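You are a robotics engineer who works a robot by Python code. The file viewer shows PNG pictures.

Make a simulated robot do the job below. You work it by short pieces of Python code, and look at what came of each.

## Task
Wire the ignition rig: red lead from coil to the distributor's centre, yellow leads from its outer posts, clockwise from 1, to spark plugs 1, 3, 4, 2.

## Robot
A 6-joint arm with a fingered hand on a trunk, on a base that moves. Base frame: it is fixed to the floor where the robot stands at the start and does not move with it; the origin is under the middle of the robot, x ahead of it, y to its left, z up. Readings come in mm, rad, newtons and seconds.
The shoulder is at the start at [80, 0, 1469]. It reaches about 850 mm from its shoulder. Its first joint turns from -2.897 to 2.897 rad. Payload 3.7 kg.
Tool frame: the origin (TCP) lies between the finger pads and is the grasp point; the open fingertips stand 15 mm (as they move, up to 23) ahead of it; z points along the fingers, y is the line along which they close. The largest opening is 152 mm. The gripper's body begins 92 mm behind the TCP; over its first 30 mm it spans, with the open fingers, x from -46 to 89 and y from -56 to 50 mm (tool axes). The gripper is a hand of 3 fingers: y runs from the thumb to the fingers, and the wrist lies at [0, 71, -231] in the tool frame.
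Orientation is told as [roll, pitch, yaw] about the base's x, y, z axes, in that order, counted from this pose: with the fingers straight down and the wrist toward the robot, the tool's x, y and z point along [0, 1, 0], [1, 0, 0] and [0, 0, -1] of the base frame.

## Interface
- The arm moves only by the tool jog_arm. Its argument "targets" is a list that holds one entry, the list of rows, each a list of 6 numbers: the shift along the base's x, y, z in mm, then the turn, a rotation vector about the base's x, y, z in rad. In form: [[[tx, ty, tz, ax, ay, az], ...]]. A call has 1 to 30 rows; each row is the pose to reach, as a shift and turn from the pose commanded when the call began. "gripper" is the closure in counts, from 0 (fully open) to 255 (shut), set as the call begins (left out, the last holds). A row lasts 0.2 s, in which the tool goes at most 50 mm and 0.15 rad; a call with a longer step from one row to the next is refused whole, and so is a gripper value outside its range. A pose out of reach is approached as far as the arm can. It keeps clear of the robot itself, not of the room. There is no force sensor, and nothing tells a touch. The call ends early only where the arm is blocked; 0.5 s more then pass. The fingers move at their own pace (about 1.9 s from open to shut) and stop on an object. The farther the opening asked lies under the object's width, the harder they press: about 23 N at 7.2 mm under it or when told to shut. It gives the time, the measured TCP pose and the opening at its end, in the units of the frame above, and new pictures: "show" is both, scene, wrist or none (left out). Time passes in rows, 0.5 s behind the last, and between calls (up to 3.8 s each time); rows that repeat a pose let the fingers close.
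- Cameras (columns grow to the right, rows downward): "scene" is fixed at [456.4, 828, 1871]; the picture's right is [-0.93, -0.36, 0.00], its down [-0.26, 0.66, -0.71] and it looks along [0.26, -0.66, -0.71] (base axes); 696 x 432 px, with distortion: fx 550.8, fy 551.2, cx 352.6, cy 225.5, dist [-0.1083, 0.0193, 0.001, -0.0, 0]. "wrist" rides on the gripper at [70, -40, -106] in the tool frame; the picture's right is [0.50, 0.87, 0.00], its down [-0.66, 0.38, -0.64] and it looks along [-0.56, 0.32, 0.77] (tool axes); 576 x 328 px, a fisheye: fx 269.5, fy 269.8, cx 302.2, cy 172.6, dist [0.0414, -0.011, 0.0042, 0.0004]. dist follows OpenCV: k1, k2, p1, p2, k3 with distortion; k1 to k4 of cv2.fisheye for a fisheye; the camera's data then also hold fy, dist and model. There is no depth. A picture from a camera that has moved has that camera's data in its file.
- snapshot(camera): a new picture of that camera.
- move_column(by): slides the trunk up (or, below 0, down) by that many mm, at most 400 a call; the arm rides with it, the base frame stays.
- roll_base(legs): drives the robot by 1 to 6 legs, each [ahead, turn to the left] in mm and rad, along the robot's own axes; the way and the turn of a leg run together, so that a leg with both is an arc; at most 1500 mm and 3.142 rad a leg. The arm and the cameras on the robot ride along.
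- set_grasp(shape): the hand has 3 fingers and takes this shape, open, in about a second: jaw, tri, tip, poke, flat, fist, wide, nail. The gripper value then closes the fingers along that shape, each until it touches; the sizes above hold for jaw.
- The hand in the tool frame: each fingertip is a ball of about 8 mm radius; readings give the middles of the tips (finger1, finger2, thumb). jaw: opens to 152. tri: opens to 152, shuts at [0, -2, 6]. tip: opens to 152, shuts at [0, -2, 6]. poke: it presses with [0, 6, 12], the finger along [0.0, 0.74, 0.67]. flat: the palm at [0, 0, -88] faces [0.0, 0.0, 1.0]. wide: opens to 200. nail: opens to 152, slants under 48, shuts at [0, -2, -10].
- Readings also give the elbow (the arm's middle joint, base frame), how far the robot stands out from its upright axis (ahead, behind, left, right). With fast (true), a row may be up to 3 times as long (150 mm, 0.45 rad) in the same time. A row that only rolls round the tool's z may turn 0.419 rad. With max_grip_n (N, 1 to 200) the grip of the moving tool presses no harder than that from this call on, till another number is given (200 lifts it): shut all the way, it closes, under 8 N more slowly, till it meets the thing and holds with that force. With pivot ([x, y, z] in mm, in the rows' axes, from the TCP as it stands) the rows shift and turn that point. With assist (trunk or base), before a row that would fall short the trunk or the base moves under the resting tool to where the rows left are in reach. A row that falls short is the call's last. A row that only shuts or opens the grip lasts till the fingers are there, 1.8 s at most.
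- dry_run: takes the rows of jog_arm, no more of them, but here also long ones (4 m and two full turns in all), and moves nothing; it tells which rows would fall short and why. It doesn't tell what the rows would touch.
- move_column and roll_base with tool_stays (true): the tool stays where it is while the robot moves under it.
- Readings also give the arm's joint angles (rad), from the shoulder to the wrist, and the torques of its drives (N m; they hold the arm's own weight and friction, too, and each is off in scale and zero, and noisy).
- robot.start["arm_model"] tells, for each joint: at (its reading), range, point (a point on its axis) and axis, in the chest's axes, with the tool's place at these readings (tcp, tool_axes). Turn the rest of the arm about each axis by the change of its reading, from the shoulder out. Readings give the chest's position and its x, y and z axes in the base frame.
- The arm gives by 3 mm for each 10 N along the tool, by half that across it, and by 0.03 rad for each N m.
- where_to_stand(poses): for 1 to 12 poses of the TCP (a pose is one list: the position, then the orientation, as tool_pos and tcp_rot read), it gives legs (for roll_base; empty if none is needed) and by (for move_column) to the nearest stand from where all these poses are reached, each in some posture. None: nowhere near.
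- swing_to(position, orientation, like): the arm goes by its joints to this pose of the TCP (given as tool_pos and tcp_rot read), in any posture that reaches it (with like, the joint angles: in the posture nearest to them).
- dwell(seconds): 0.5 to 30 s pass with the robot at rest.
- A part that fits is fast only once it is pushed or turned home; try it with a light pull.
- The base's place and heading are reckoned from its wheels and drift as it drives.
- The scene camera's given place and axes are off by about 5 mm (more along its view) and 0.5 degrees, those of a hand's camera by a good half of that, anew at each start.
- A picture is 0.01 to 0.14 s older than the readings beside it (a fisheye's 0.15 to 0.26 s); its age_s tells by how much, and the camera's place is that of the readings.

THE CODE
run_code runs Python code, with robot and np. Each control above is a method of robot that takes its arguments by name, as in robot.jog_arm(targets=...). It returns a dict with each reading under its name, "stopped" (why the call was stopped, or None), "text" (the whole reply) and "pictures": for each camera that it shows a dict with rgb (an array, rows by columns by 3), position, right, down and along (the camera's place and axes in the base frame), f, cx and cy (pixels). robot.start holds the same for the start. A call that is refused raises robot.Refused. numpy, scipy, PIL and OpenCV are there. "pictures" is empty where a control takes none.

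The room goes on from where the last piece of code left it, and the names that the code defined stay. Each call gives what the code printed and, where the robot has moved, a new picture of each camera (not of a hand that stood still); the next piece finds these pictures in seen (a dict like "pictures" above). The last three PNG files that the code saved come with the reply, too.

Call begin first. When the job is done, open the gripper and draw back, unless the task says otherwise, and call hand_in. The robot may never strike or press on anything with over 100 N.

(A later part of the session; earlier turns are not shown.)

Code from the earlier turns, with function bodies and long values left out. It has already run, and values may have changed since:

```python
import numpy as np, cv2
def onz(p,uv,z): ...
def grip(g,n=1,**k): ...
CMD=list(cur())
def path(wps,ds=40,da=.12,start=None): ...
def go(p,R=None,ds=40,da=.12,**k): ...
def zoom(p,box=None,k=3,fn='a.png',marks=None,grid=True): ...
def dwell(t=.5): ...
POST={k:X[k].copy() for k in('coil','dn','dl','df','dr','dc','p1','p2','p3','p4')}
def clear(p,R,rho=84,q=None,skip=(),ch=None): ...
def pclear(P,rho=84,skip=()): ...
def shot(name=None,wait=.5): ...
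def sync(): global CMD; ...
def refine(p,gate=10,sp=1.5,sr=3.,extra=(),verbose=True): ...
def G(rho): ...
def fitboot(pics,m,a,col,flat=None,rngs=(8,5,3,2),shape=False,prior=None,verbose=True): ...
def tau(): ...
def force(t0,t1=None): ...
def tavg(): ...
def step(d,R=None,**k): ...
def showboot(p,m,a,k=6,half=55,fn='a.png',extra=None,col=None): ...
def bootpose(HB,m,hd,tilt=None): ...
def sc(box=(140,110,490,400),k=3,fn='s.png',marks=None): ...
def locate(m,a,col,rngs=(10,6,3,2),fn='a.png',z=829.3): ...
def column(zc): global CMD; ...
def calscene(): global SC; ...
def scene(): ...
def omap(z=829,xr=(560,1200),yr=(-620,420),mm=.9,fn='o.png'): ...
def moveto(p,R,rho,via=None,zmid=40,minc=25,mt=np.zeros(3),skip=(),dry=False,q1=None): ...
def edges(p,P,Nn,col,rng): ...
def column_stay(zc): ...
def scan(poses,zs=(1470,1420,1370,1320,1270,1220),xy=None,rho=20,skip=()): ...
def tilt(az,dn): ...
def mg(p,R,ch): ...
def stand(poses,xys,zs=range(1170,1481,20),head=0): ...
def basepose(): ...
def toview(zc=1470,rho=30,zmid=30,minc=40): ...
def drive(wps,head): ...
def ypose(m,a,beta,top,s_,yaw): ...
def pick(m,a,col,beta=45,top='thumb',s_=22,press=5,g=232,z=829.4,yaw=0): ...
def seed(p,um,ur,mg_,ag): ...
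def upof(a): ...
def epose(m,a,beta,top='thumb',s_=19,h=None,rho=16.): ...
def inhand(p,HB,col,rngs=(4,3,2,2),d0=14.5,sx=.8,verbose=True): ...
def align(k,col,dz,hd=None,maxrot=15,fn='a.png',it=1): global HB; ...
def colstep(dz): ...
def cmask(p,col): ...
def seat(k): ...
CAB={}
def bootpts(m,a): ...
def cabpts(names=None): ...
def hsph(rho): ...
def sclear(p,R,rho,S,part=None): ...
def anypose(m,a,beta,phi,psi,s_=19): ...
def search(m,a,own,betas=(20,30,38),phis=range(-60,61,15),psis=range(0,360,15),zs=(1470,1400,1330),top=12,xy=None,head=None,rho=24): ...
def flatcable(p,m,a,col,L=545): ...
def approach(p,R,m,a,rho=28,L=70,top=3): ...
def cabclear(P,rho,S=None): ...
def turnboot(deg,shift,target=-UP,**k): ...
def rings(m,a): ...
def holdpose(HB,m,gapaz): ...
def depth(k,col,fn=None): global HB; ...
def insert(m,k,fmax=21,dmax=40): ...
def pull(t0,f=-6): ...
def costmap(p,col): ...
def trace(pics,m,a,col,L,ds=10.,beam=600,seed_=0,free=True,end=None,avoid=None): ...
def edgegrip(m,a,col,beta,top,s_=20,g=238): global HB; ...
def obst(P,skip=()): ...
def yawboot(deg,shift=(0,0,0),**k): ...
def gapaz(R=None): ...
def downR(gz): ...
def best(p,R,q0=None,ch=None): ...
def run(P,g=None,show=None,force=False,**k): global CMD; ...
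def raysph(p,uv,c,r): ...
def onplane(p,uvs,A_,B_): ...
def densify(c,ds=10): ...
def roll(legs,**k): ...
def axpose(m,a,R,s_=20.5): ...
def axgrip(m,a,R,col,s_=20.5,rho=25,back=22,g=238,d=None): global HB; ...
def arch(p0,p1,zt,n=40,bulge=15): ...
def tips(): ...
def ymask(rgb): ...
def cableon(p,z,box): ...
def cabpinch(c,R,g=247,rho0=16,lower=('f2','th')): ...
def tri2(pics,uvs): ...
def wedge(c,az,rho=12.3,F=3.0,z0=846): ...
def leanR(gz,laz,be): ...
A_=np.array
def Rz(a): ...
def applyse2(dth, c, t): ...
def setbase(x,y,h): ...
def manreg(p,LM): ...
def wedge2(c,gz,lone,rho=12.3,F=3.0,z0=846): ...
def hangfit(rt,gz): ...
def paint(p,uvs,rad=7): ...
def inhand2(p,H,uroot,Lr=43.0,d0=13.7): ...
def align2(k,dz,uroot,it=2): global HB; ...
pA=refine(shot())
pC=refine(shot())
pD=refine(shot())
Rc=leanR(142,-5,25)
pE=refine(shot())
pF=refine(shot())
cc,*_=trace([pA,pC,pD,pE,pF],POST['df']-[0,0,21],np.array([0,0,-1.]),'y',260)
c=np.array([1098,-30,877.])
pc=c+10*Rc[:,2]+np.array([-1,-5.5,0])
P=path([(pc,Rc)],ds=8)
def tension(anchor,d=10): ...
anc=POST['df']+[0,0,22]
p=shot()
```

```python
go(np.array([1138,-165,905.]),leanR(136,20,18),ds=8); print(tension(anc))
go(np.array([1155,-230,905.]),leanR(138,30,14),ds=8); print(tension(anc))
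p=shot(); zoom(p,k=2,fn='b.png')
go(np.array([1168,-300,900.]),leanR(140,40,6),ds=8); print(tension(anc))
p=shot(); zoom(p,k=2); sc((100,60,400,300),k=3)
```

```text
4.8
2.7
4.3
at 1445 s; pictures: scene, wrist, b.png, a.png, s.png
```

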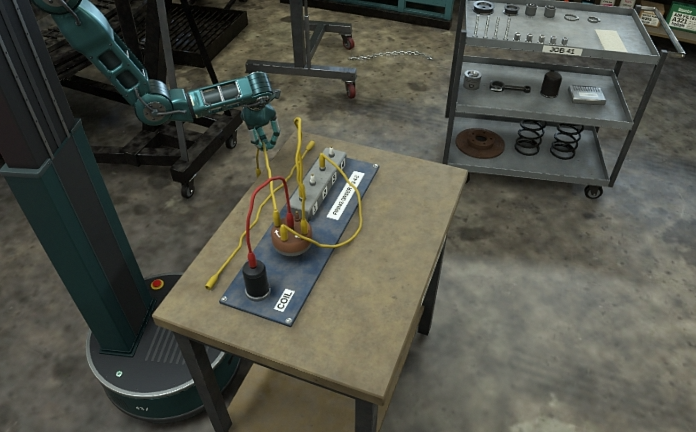

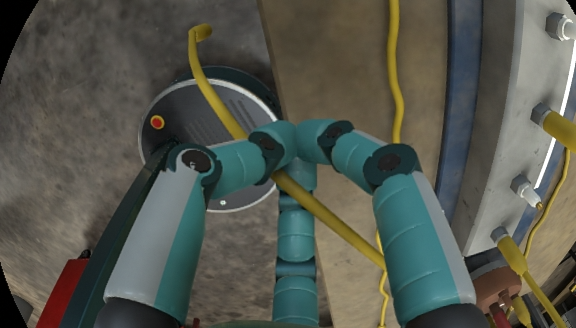

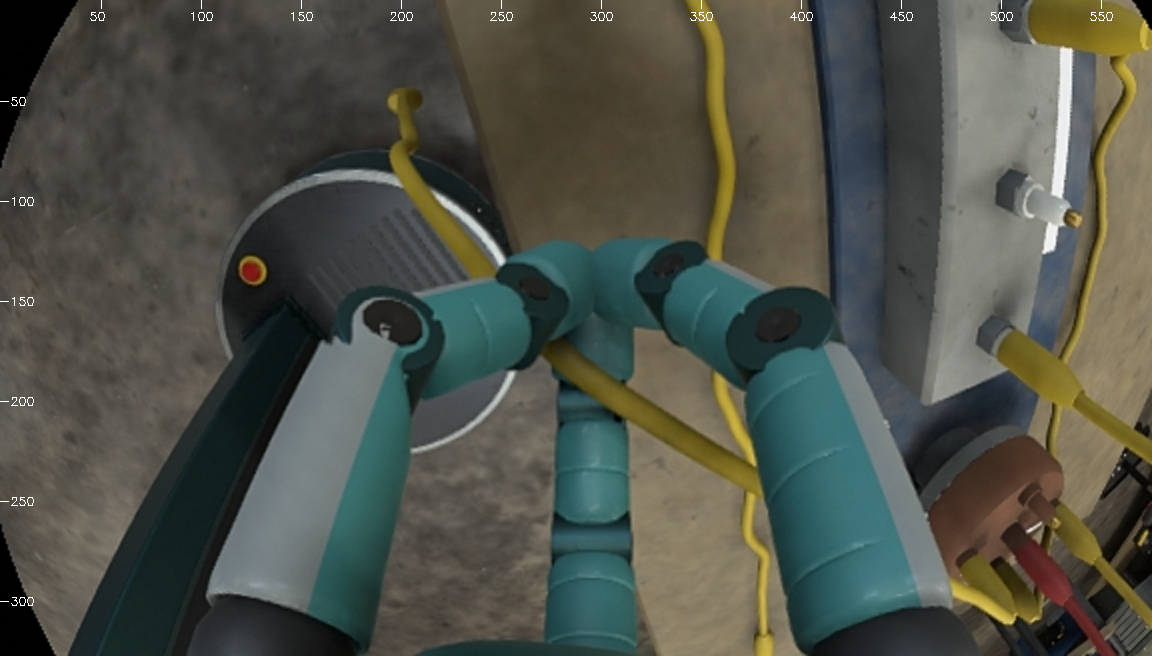

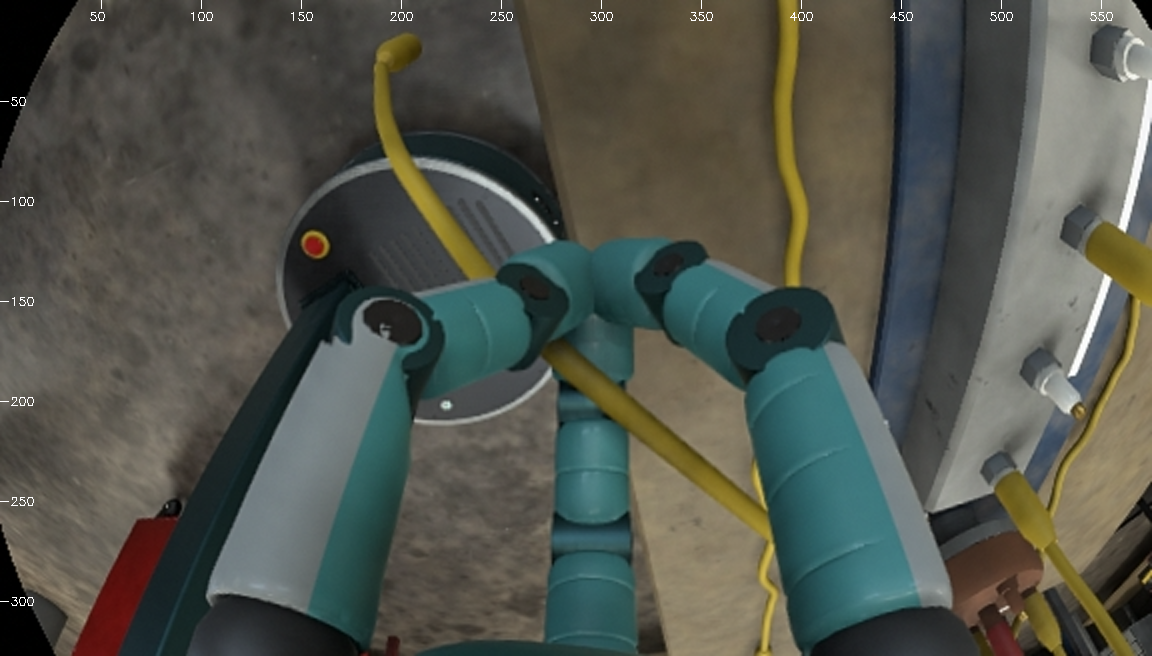

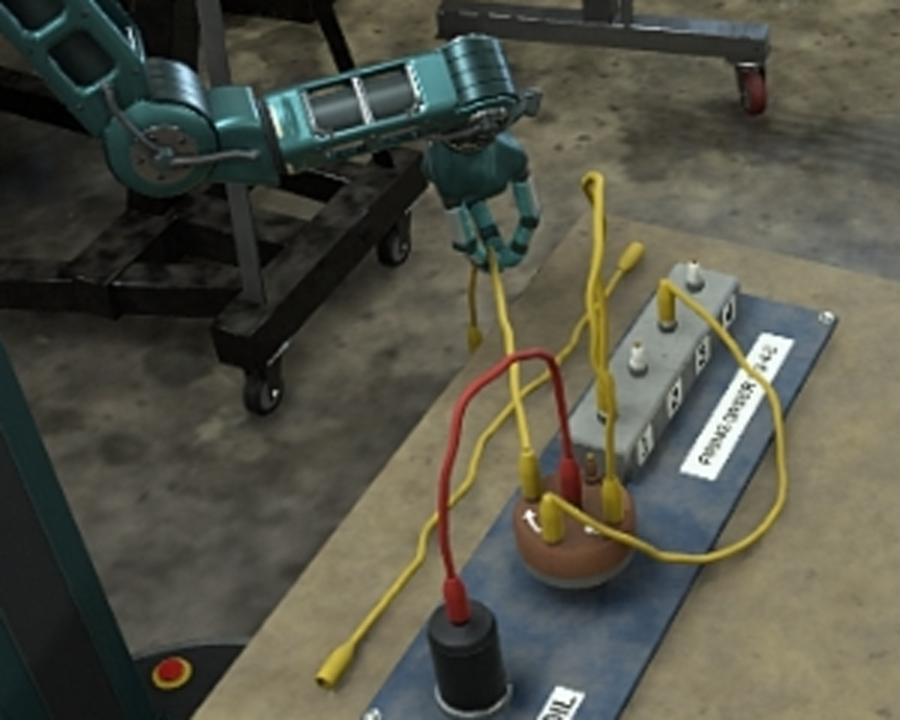

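```python
go(np.array([1168,-378,895.]),downR(142),ds=8); print(tension(anc)); p=shot(); zoom(p,k=2,fn='b.png')
P=path([(np.array([1135,-345,868.]),downR(162))],ds=8); print(pclear(P,12)); run(P)
p=shot(); zoom(p,k=2); sc((100,60,400,300),k=3)
```

```text
5.5
unreachable
Traceback (most recent call last):
  File "code237", line 2, in <module>
    P=path([(np.array([1135,-345,868.]),downR(162))],ds=8); print(pclear(P,12)); run(P)
                                                                                 ~~~^^^
  File "code105", line 7, in run
    if (mm<0.0 or jump>0.5) and not force: raise Exception(f'path bad margin {mm} jump {jump}')
                                           ^^^^^^^^^^^^^^^^^^^^^^^^^^^^^^^^^^^^^^^^^^^^^^^^^^^^
Exception: path bad margin -9 jump 9
at 1451 s; pictures: scene, wrist, b.png
```

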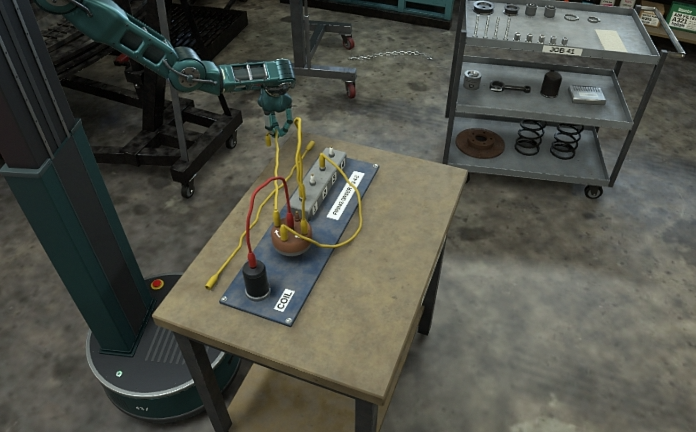

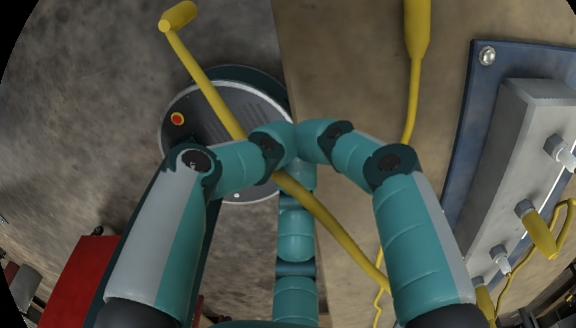

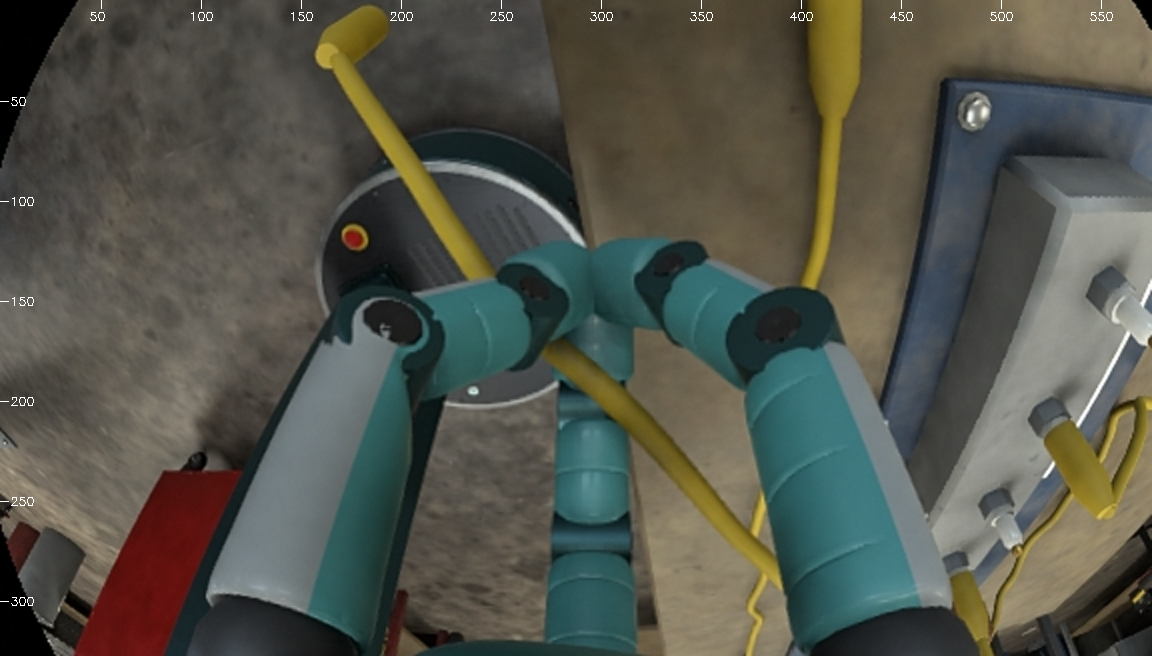

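```python
s=scene(); sc((220,80,340,180),k=8)
scan([(CMD[0],CMD[1])]+[(np.array([1135,-340,z]),downR(g_)) for z,g_ in ((868,150),(868,162),(838,162),(838,170))],zs=(1470,1430,1390,1350),rho=12)
```

```text
1470 ['0.54/0.8/60', '0.48/0.5/33', '   --   ', '   --   ', '   --   ']
1430 ['0.40/1.0/60', '0.35/0.9/33', '0.29/0.7/33', '0.30/0.3/3', '   --   ']
1390 ['0.28/1.2/60', '0.21/1.1/33', '0.13/1.0/33', '0.24/0.8/3', '0.21/0.7/3']
1350 ['0.17/1.3/60', '0.10/1.2/33', '0.00/1.1/33', '0.09/1.0/3', '0.04/0.9/3']
at 1453 s; pictures: s.png
```

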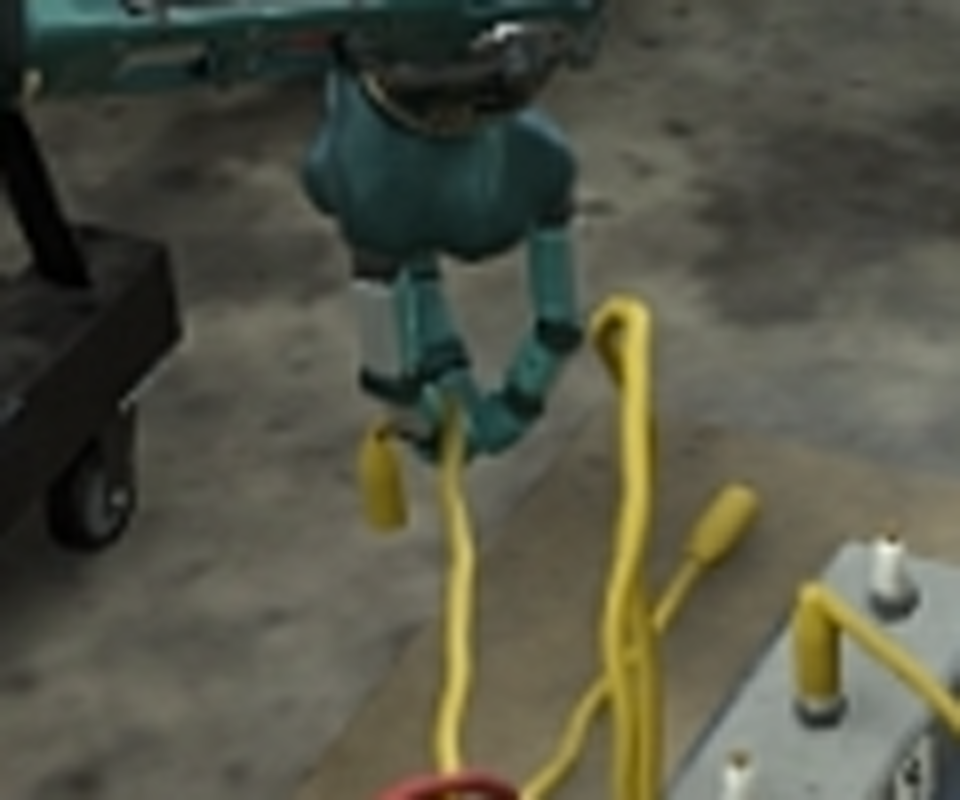

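```python
p=shot(); print(tri2([p,s],[(162,27),(267.7,133.5)]))
for i in range(2):
    step([0,2,28]); column([1440,1410][i])
P=path([(np.array([1135,-345,868.]),downR(158))],ds=8); print(pclear(P,12)); run(P)
p=shot(); zoom(p,k=2); s=scene(); sc((200,80,360,240),k=6)
```

```text
[1248.62 -444.81  821.17]
(np.float64(0.24), np.float64(0.06), (np.float64(33.0), 'table'))
at 1460 s; pictures: scene, wrist, a.png, s.png
```

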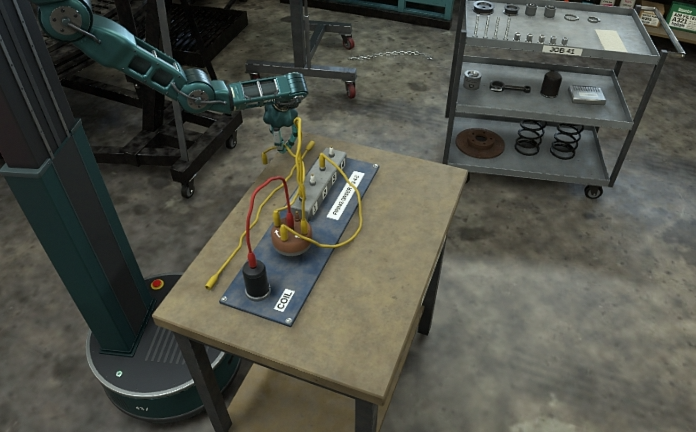

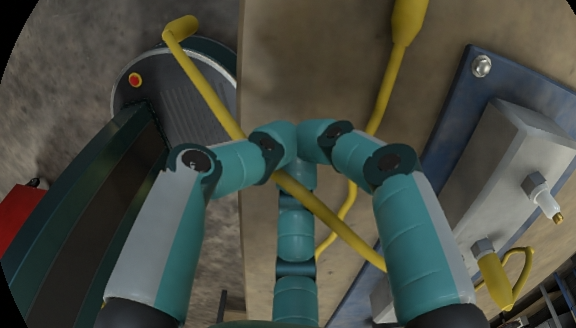

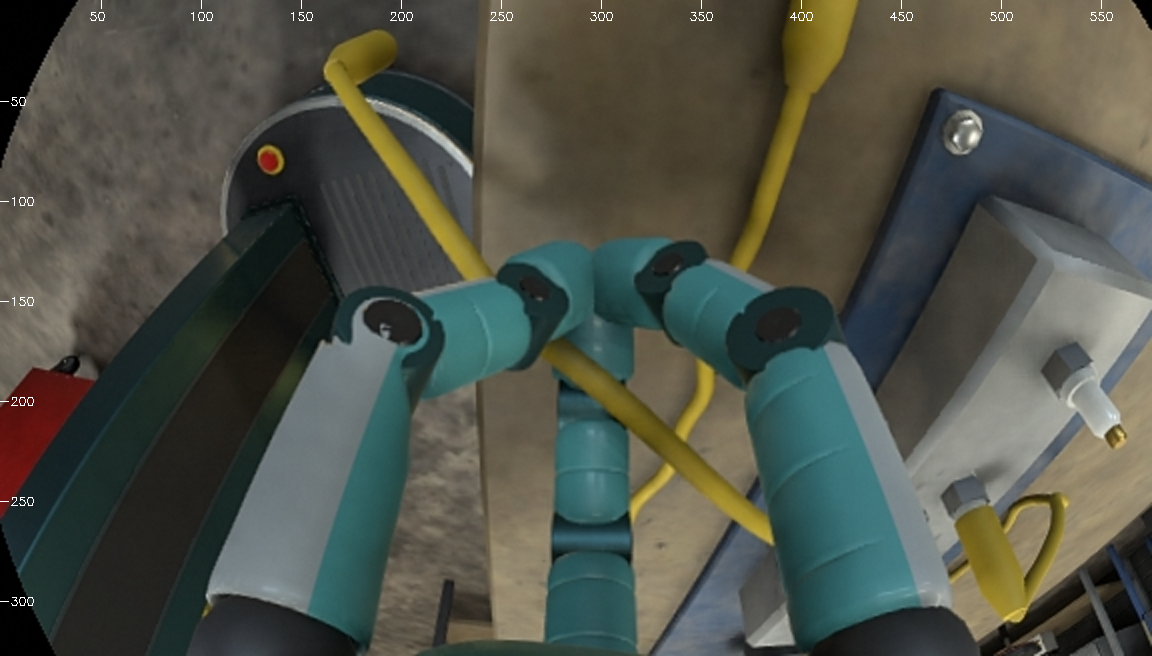

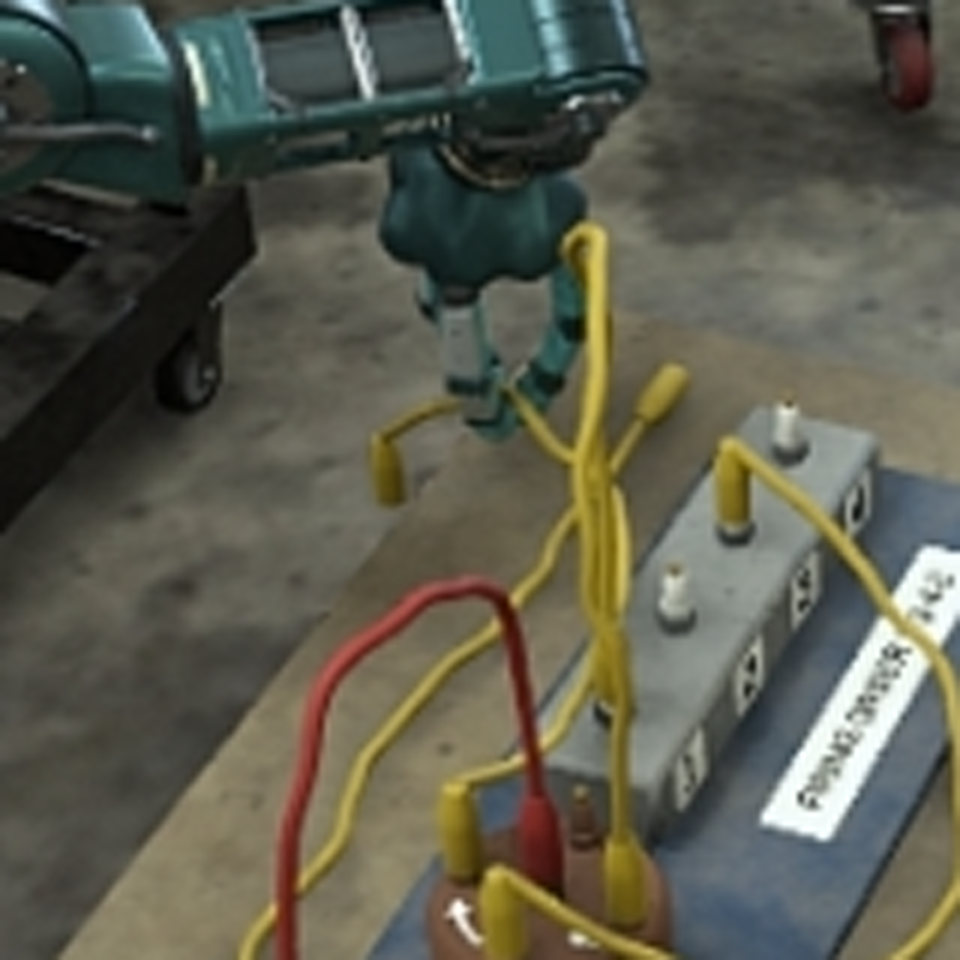

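```python
print(tri2([p,s],[(167,35),(263.7,152.8)]))
P=path([(np.array([1128,-362,840.]),downR(158))],ds=6); print(pclear(P,12)); run(P); p=shot(); zoom(p,k=2,fn='b.png')
grip(G(17)); grip(G(26)); p=shot(); zoom(p,k=2); s=scene(); sc((200,80,360,240),k=6)
```

```text
[1232.15 -381.73  791.11]
(np.float64(0.24), np.float64(0.22), (np.float64(5.0), 'table'))
at 1466 s; pictures: scene, wrist, b.png, a.png, s.png
```

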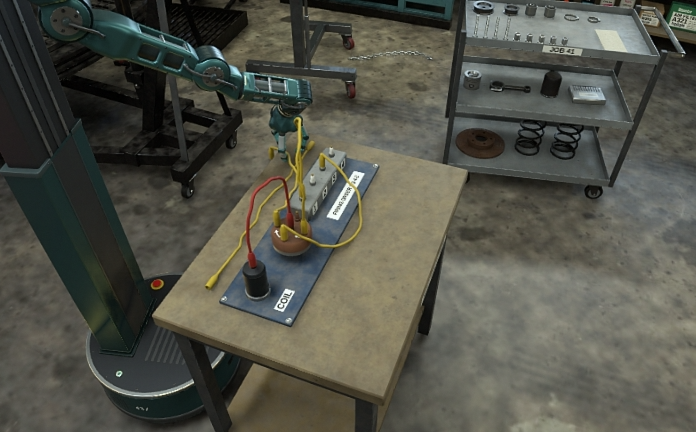

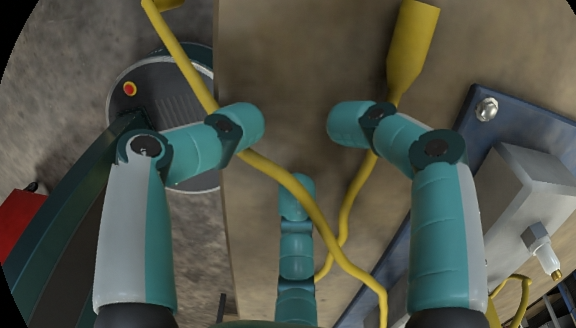

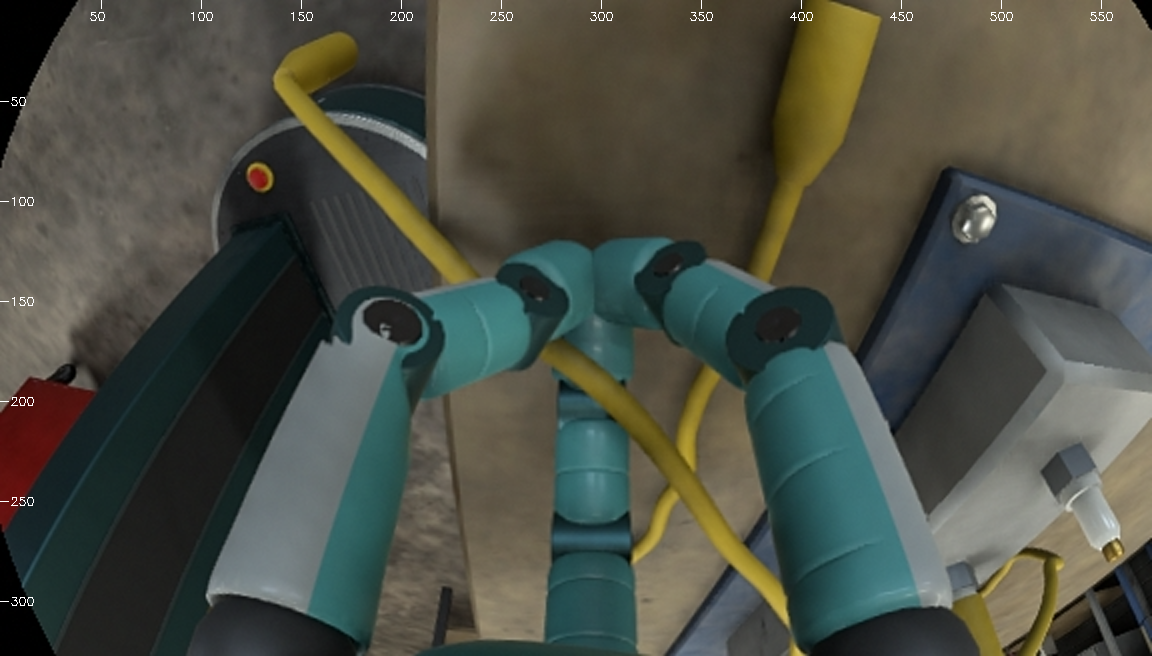

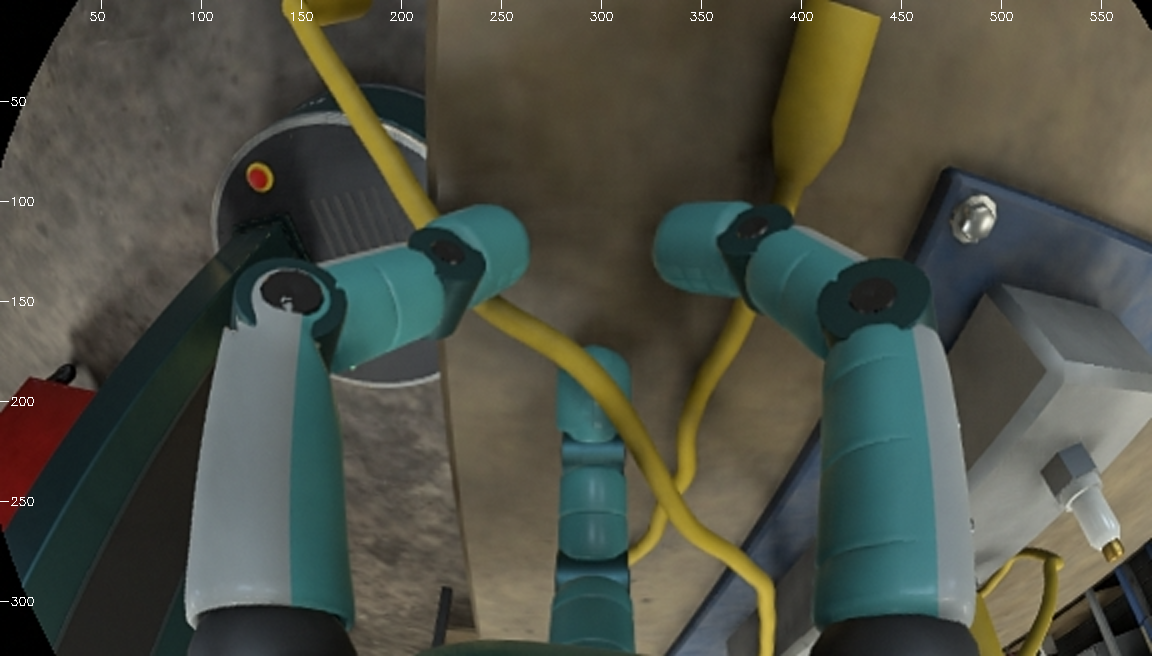

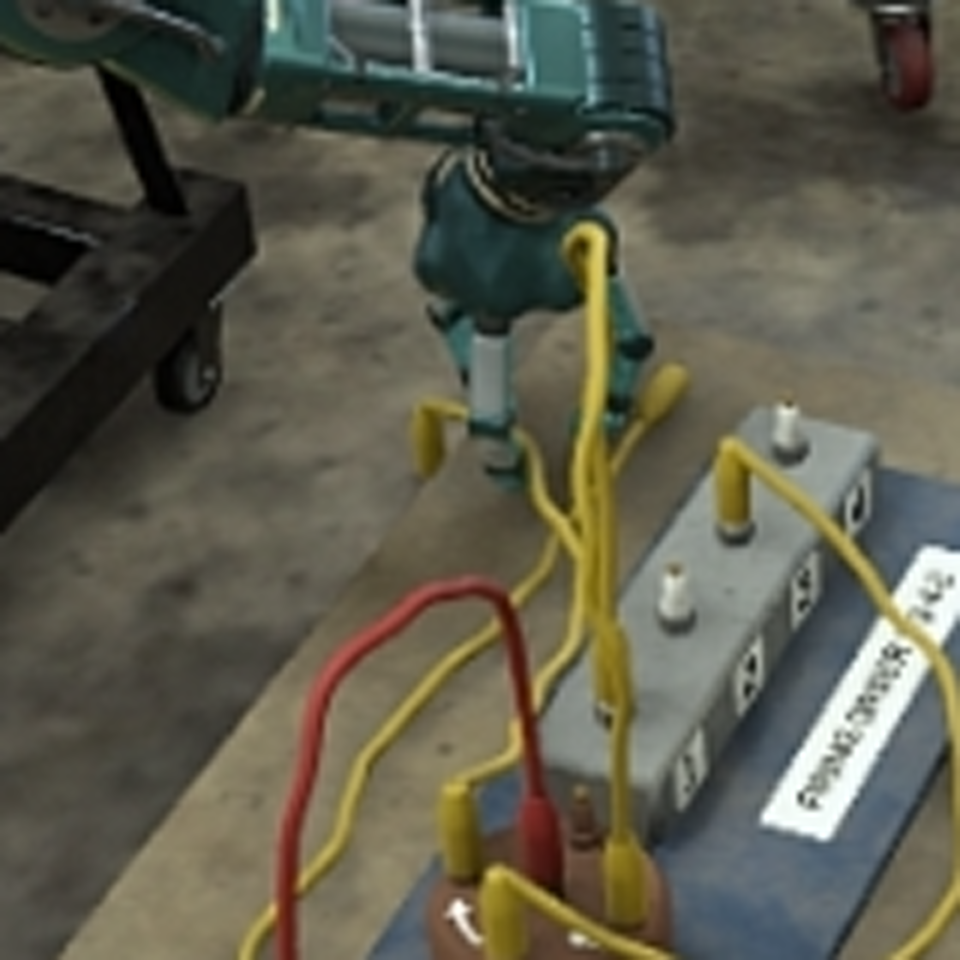

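```python
step([0,0,2]); grip(G(42)); p=shot(); zoom(p,k=2,fn='b.png')
step([0,-3,45],ds=6); p=shot(); zoom(p,k=2); s=scene(); sc((200,80,360,240),k=6)
```

```text
at 1472 s; pictures: scene, wrist, b.png, a.png, s.png
```

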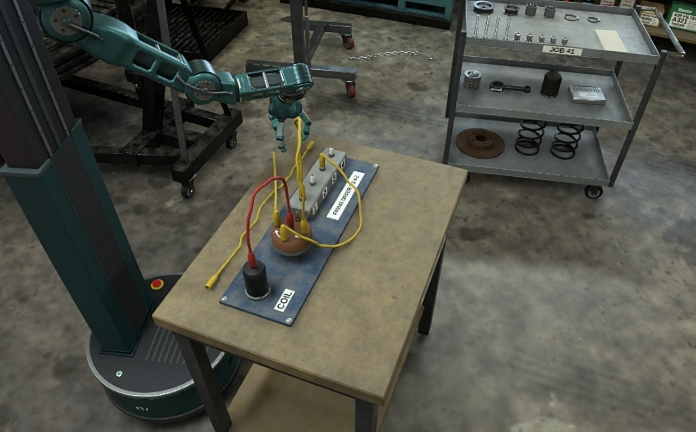

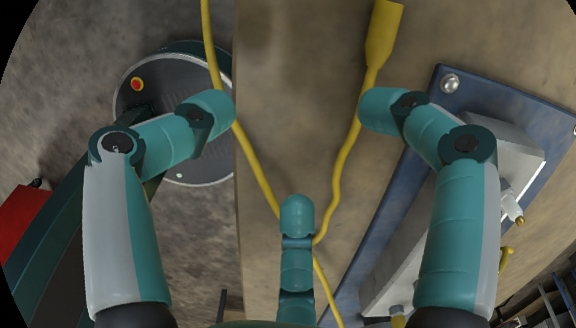

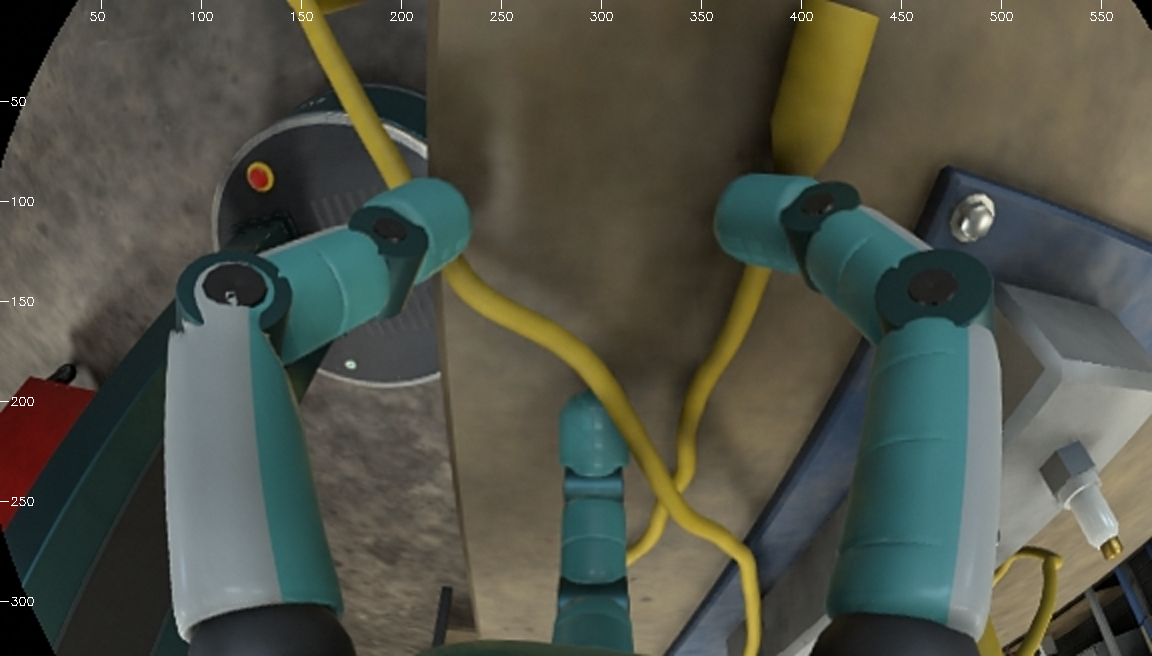

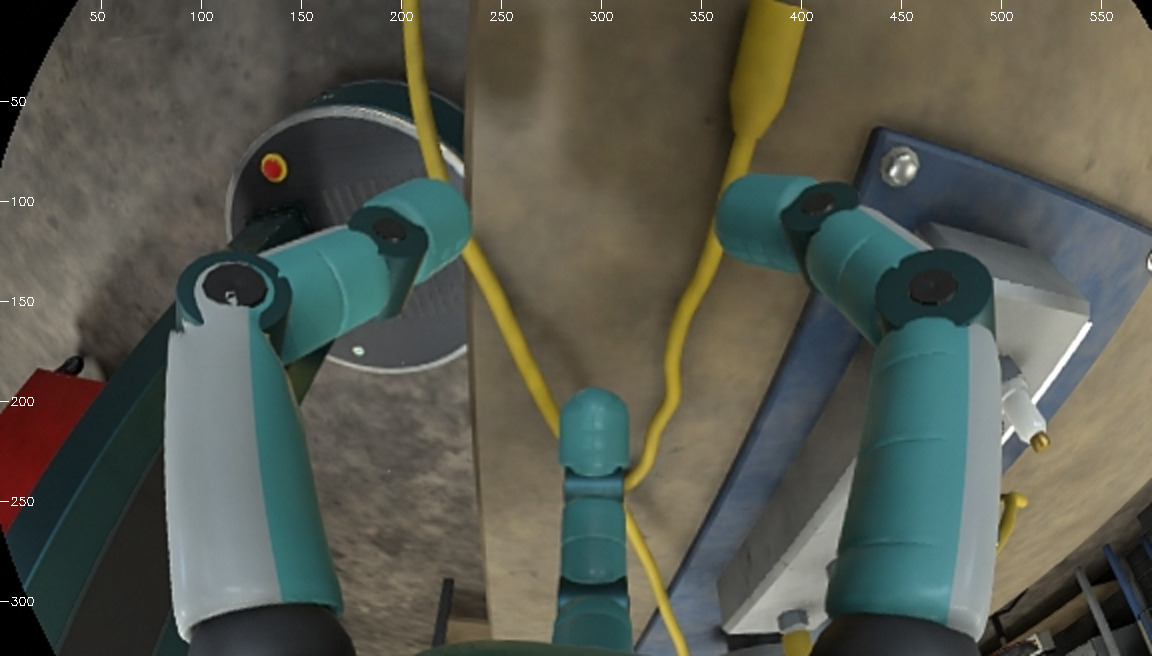

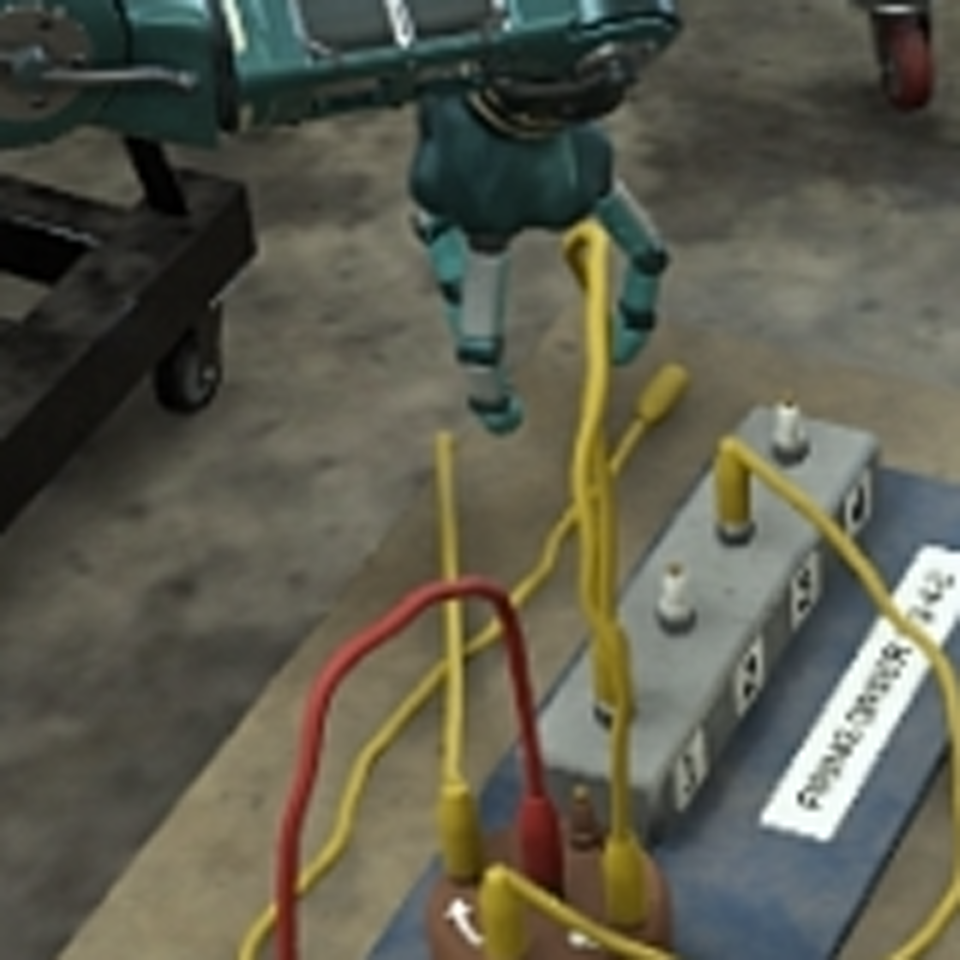

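```python
pA=p; grip(G(32))
scan([(A_([1215,-440,z]),downR(g_)) for z,g_ in ((870,150),(870,135),(790,135),(760,135),(760,150))],zs=(1410,1370,1330,1290,1250),rho=25)
go(np.array([1200,-430,880.]),downR(145)); pB=shot(); zoom(pB,k=2,fn='b.png'); go(np.array([1225,-440,870.]),downR(135)); pC=shot(); zoom(pC,k=2)
```

```text
1410 ['0.53/0.7/39', '0.63/0.9/38', '   --   ', '   --   ', '   --   ']
1370 ['0.38/1.0/39', '0.50/1.1/38', '0.59/0.6/-15', '   --   ', '   --   ']
1330 ['0.27/1.1/39', '0.39/1.2/38', '0.63/0.9/-15', '0.68/0.7/-27', '0.36/0.4/-21']
1290 ['0.16/1.2/39', '0.29/1.3/38', '0.50/1.1/-15', '0.60/1.0/-27', '0.49/0.8/-21']
1250 ['0.07/1.3/39', '0.19/1.4/38', '0.39/1.2/-15', '0.47/1.1/-27', '0.35/1.0/-21']
at 1476 s; pictures: scene, wrist, b.png, a.png
```

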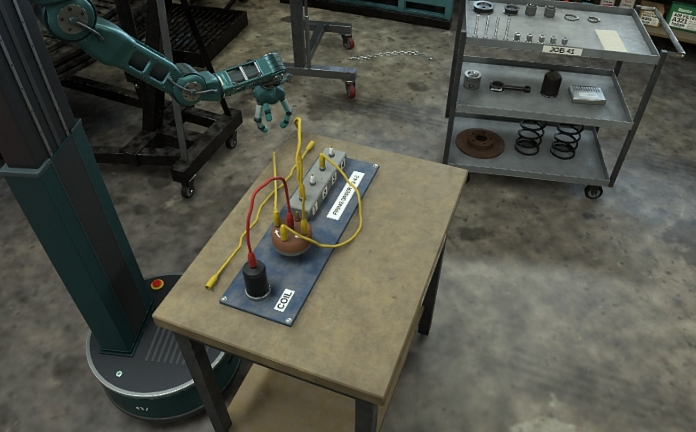

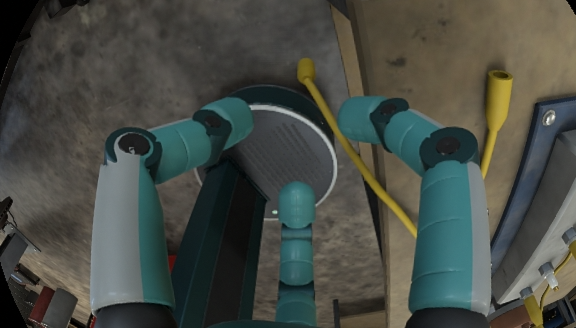

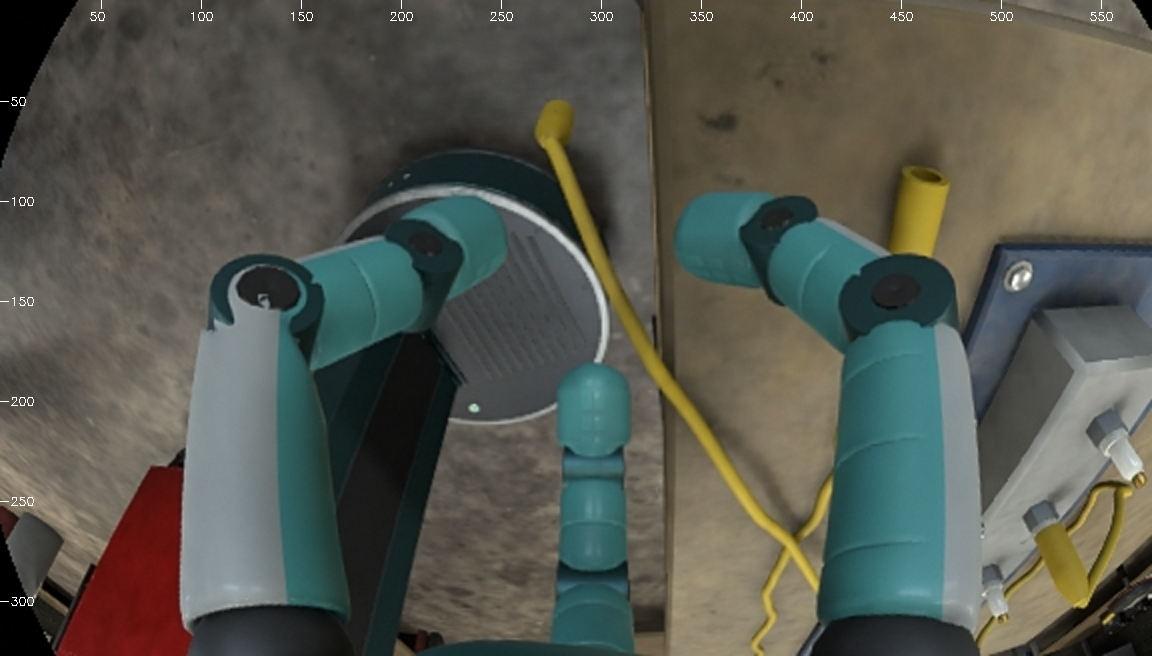

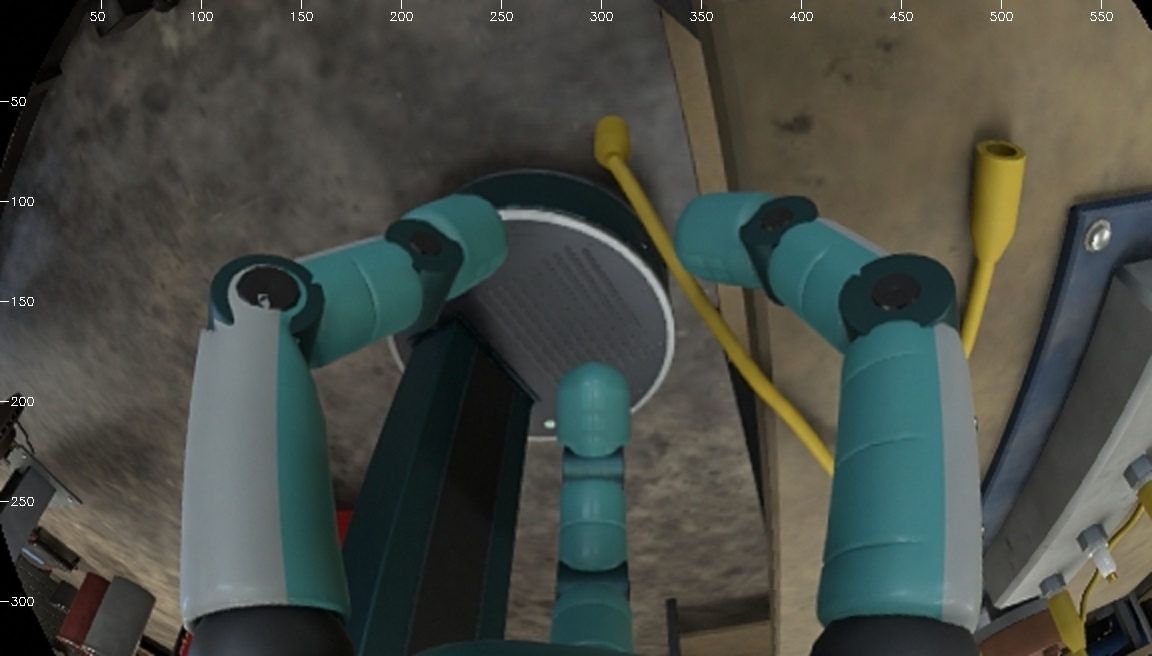

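```python
rt=tri2([pB,pC],[(276,70),(306,79)]); print(rt)
mb,ab=fitboot([pB,pC],rt-[0,0,43],np.array([0,0,-1.]),'y')[:2]; showboot(pC,mb,ab,col='y',fn='b.png')
print([np.round(onz(pC,uv,821.)[:2]).tolist() for uv in [(355,20),(366,90),(381,200),(385,280)]])
cc,*_=trace([pA,pB,pC,s],mb,ab,'y',250); print(np.round(cc[::2]))
for gz in (140,150,160,170,180):
    R=downR(gz); pp=axpose(mb,np.array([0,0,-1.]),R); pp=pp[0] if isinstance(pp,tuple) else pp
    print(gz,clear(pp,R,24)); scan([(pp+[0,0,80],R),(pp,R)],zs=(1330,1290,1250,1210),rho=24)
```

```text
[1220.07 -428.2   736.42]
boot [1218.96 -433.62  712.15] [ 0. -0. -1.] az -62.0 n [44, 44] res 0.25 
[[1177.0, -488.0], [1178.0, -443.0], [1176.0, -341.0], [1177.0, -184.0]]
trace cost/pt/view 1.86 end [1133.31 -258.    824.78] [-0.33  0.94  0.07] top 850.0
[[1219. -433.  755.]
 [1212. -427.  773.]
 [1206. -418.  790.]
 [1200. -410.  807.]
 [1193. -401.  823.]
 [1185. -388.  836.]
 [1176. -372.  845.]
 [1166. -356.  850.]
 [1158. -338.  849.]
 [1153. -320.  842.]
 [1150. -303.  831.]
 [1145. -286.  824.]
 [1137. -267.  824.]]
140 (np.float64(-21.2), 'table')
1330 ['0.48/1.1/2', '0.48/0.5/-21']
1290 ['0.36/1.2/2', '0.61/0.9/-21']
1250 ['0.26/1.3/2', '0.48/1.1/-21']
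1210 ['0.16/1.4/2', '0.36/1.2/-21']
150 (np.float64(-17.0), 'table')
1330 ['0.40/1.0/3', '   --   ']
1290 ['0.28/1.1/3', '0.54/0.7/-17']
1250 ['0.17/1.2/3', '0.40/1.0/-17']
1210 ['0.08/1.3/3', '0.28/1.1/-17']
160 (np.float64(-11.4), 'table')
1330 ['0.33/0.9/6', '   --   ']
1290 ['0.20/1.0/6', '0.50/0.6/-11']
1250 ['0.09/1.2/6', '0.33/0.9/-11']
1210 ['0.00/1.3/6', '0.20/1.0/-11']
170 (np.float64(-4.4), 'table')
1330 ['0.27/0.7/10', '   --   ']
1290 ['0.13/0.9/10', '   --   ']
1250 ['0.02/1.1/10', '0.27/0.7/-4']
1210 ['   --   ', '0.13/0.9/-4']
180 (np.float64(3.7), 'table')
1330 ['0.24/0.6/16', '   --   ']
1290 ['0.07/0.8/16', '   --   ']
1250 ['   --   ', '0.24/0.6/4']
1210 ['   --   ', '0.07/0.8/4']
at 1476 s; pictures: b.png
```

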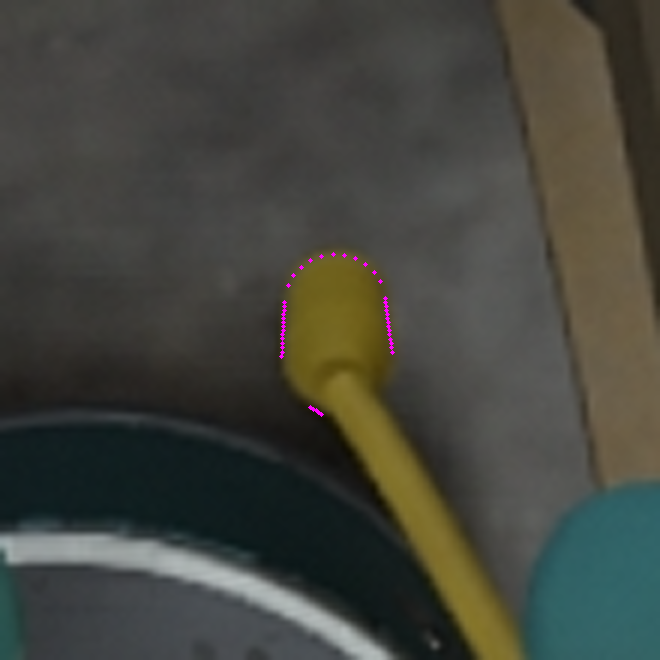

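```python
go(np.array([1250,-440,900.]),downR(135)); column(1350); go(np.array([1250,-440,880.]),downR(135)); column(1300); sync(); print(CMD[0])
R=leanR(135,15,18); go(np.array([1255,-430,810.]),R); pD=shot(); go(np.array([1262,-455,800.]),R); pE=shot(); zoom(pE,k=2)
mb,ab=fitboot([pB,pC,pD,pE],mb,ab,'y')[:2]; showboot(pE,mb,ab,col='y',fn='b.png')
cc,*_=trace([pB,pC,pD,pE],mb,ab,'y',140); print(np.round(cc[::2])); CAB['Cend']=cc
for gz in (125,140,155):
  for laz,be in ((0,10),(0,15),(0,20),(0,25),(-30,20),(30,20)):
    R=leanR(gz,laz,be); pp=mb+[0,0,20.5]-5.5*R[:,2]
    print(gz,laz,be,clear(pp,R,24)[0],clear(pp,R,15)[0],cabclear([(pp,R)],24,cc[1:]),end=' '); scan([(pp,R)],zs=(1300,),rho=24)
```

```text
[1248.22 -438.32  831.73]
boot [1219.2  -432.88  710.31] [-0.   -0.01 -1.  ] az -92.8 n [44, 44, 49, 38] res 0.22 
trace cost/pt/view 2.12 end [1168.49 -369.12  863.63] [-0.55  0.31  0.77] top 864.0
[[1219. -433.  753.]
 [1212. -418.  765.]
 [1206. -405.  780.]
 [1201. -397.  797.]
 [1195. -389.  814.]
 [1187. -385.  832.]
 [1179. -377.  848.]
 [1168. -369.  864.]]
Traceback (most recent call last):
  File "code244", line 8, in <module>
    print(gz,laz,be,clear(pp,R,24)[0],clear(pp,R,15)[0],cabclear([(pp,R)],24,cc[1:]),end=' '); scan([(pp,R)],zs=(1300,),rho=24)
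                                                        ~~~~~~~~^^^^^^^^^^^^^^^^^^^^
  File "code66", line 13, in cabclear
    o.append(min(sclear(p,R,rho,S),(np.linalg.norm(A_[:,None,:3]-S[None,:,:3],axis=2)-A_[:,3,None]-3).min()))
                 ~~~~~~^^^^^^^^^^^
  File "code65", line 11, in sclear
    return (np.linalg.norm(P[:,None]-S[None,:,:3],axis=2)-H[:,3,None]-S[None,:,3]).min()
                                                                      ~^^^^^^^^^^
IndexError: index 3 is out of bounds for axis 1 with size 3
at 1483 s; pictures: scene, wrist, a.png, b.png
```

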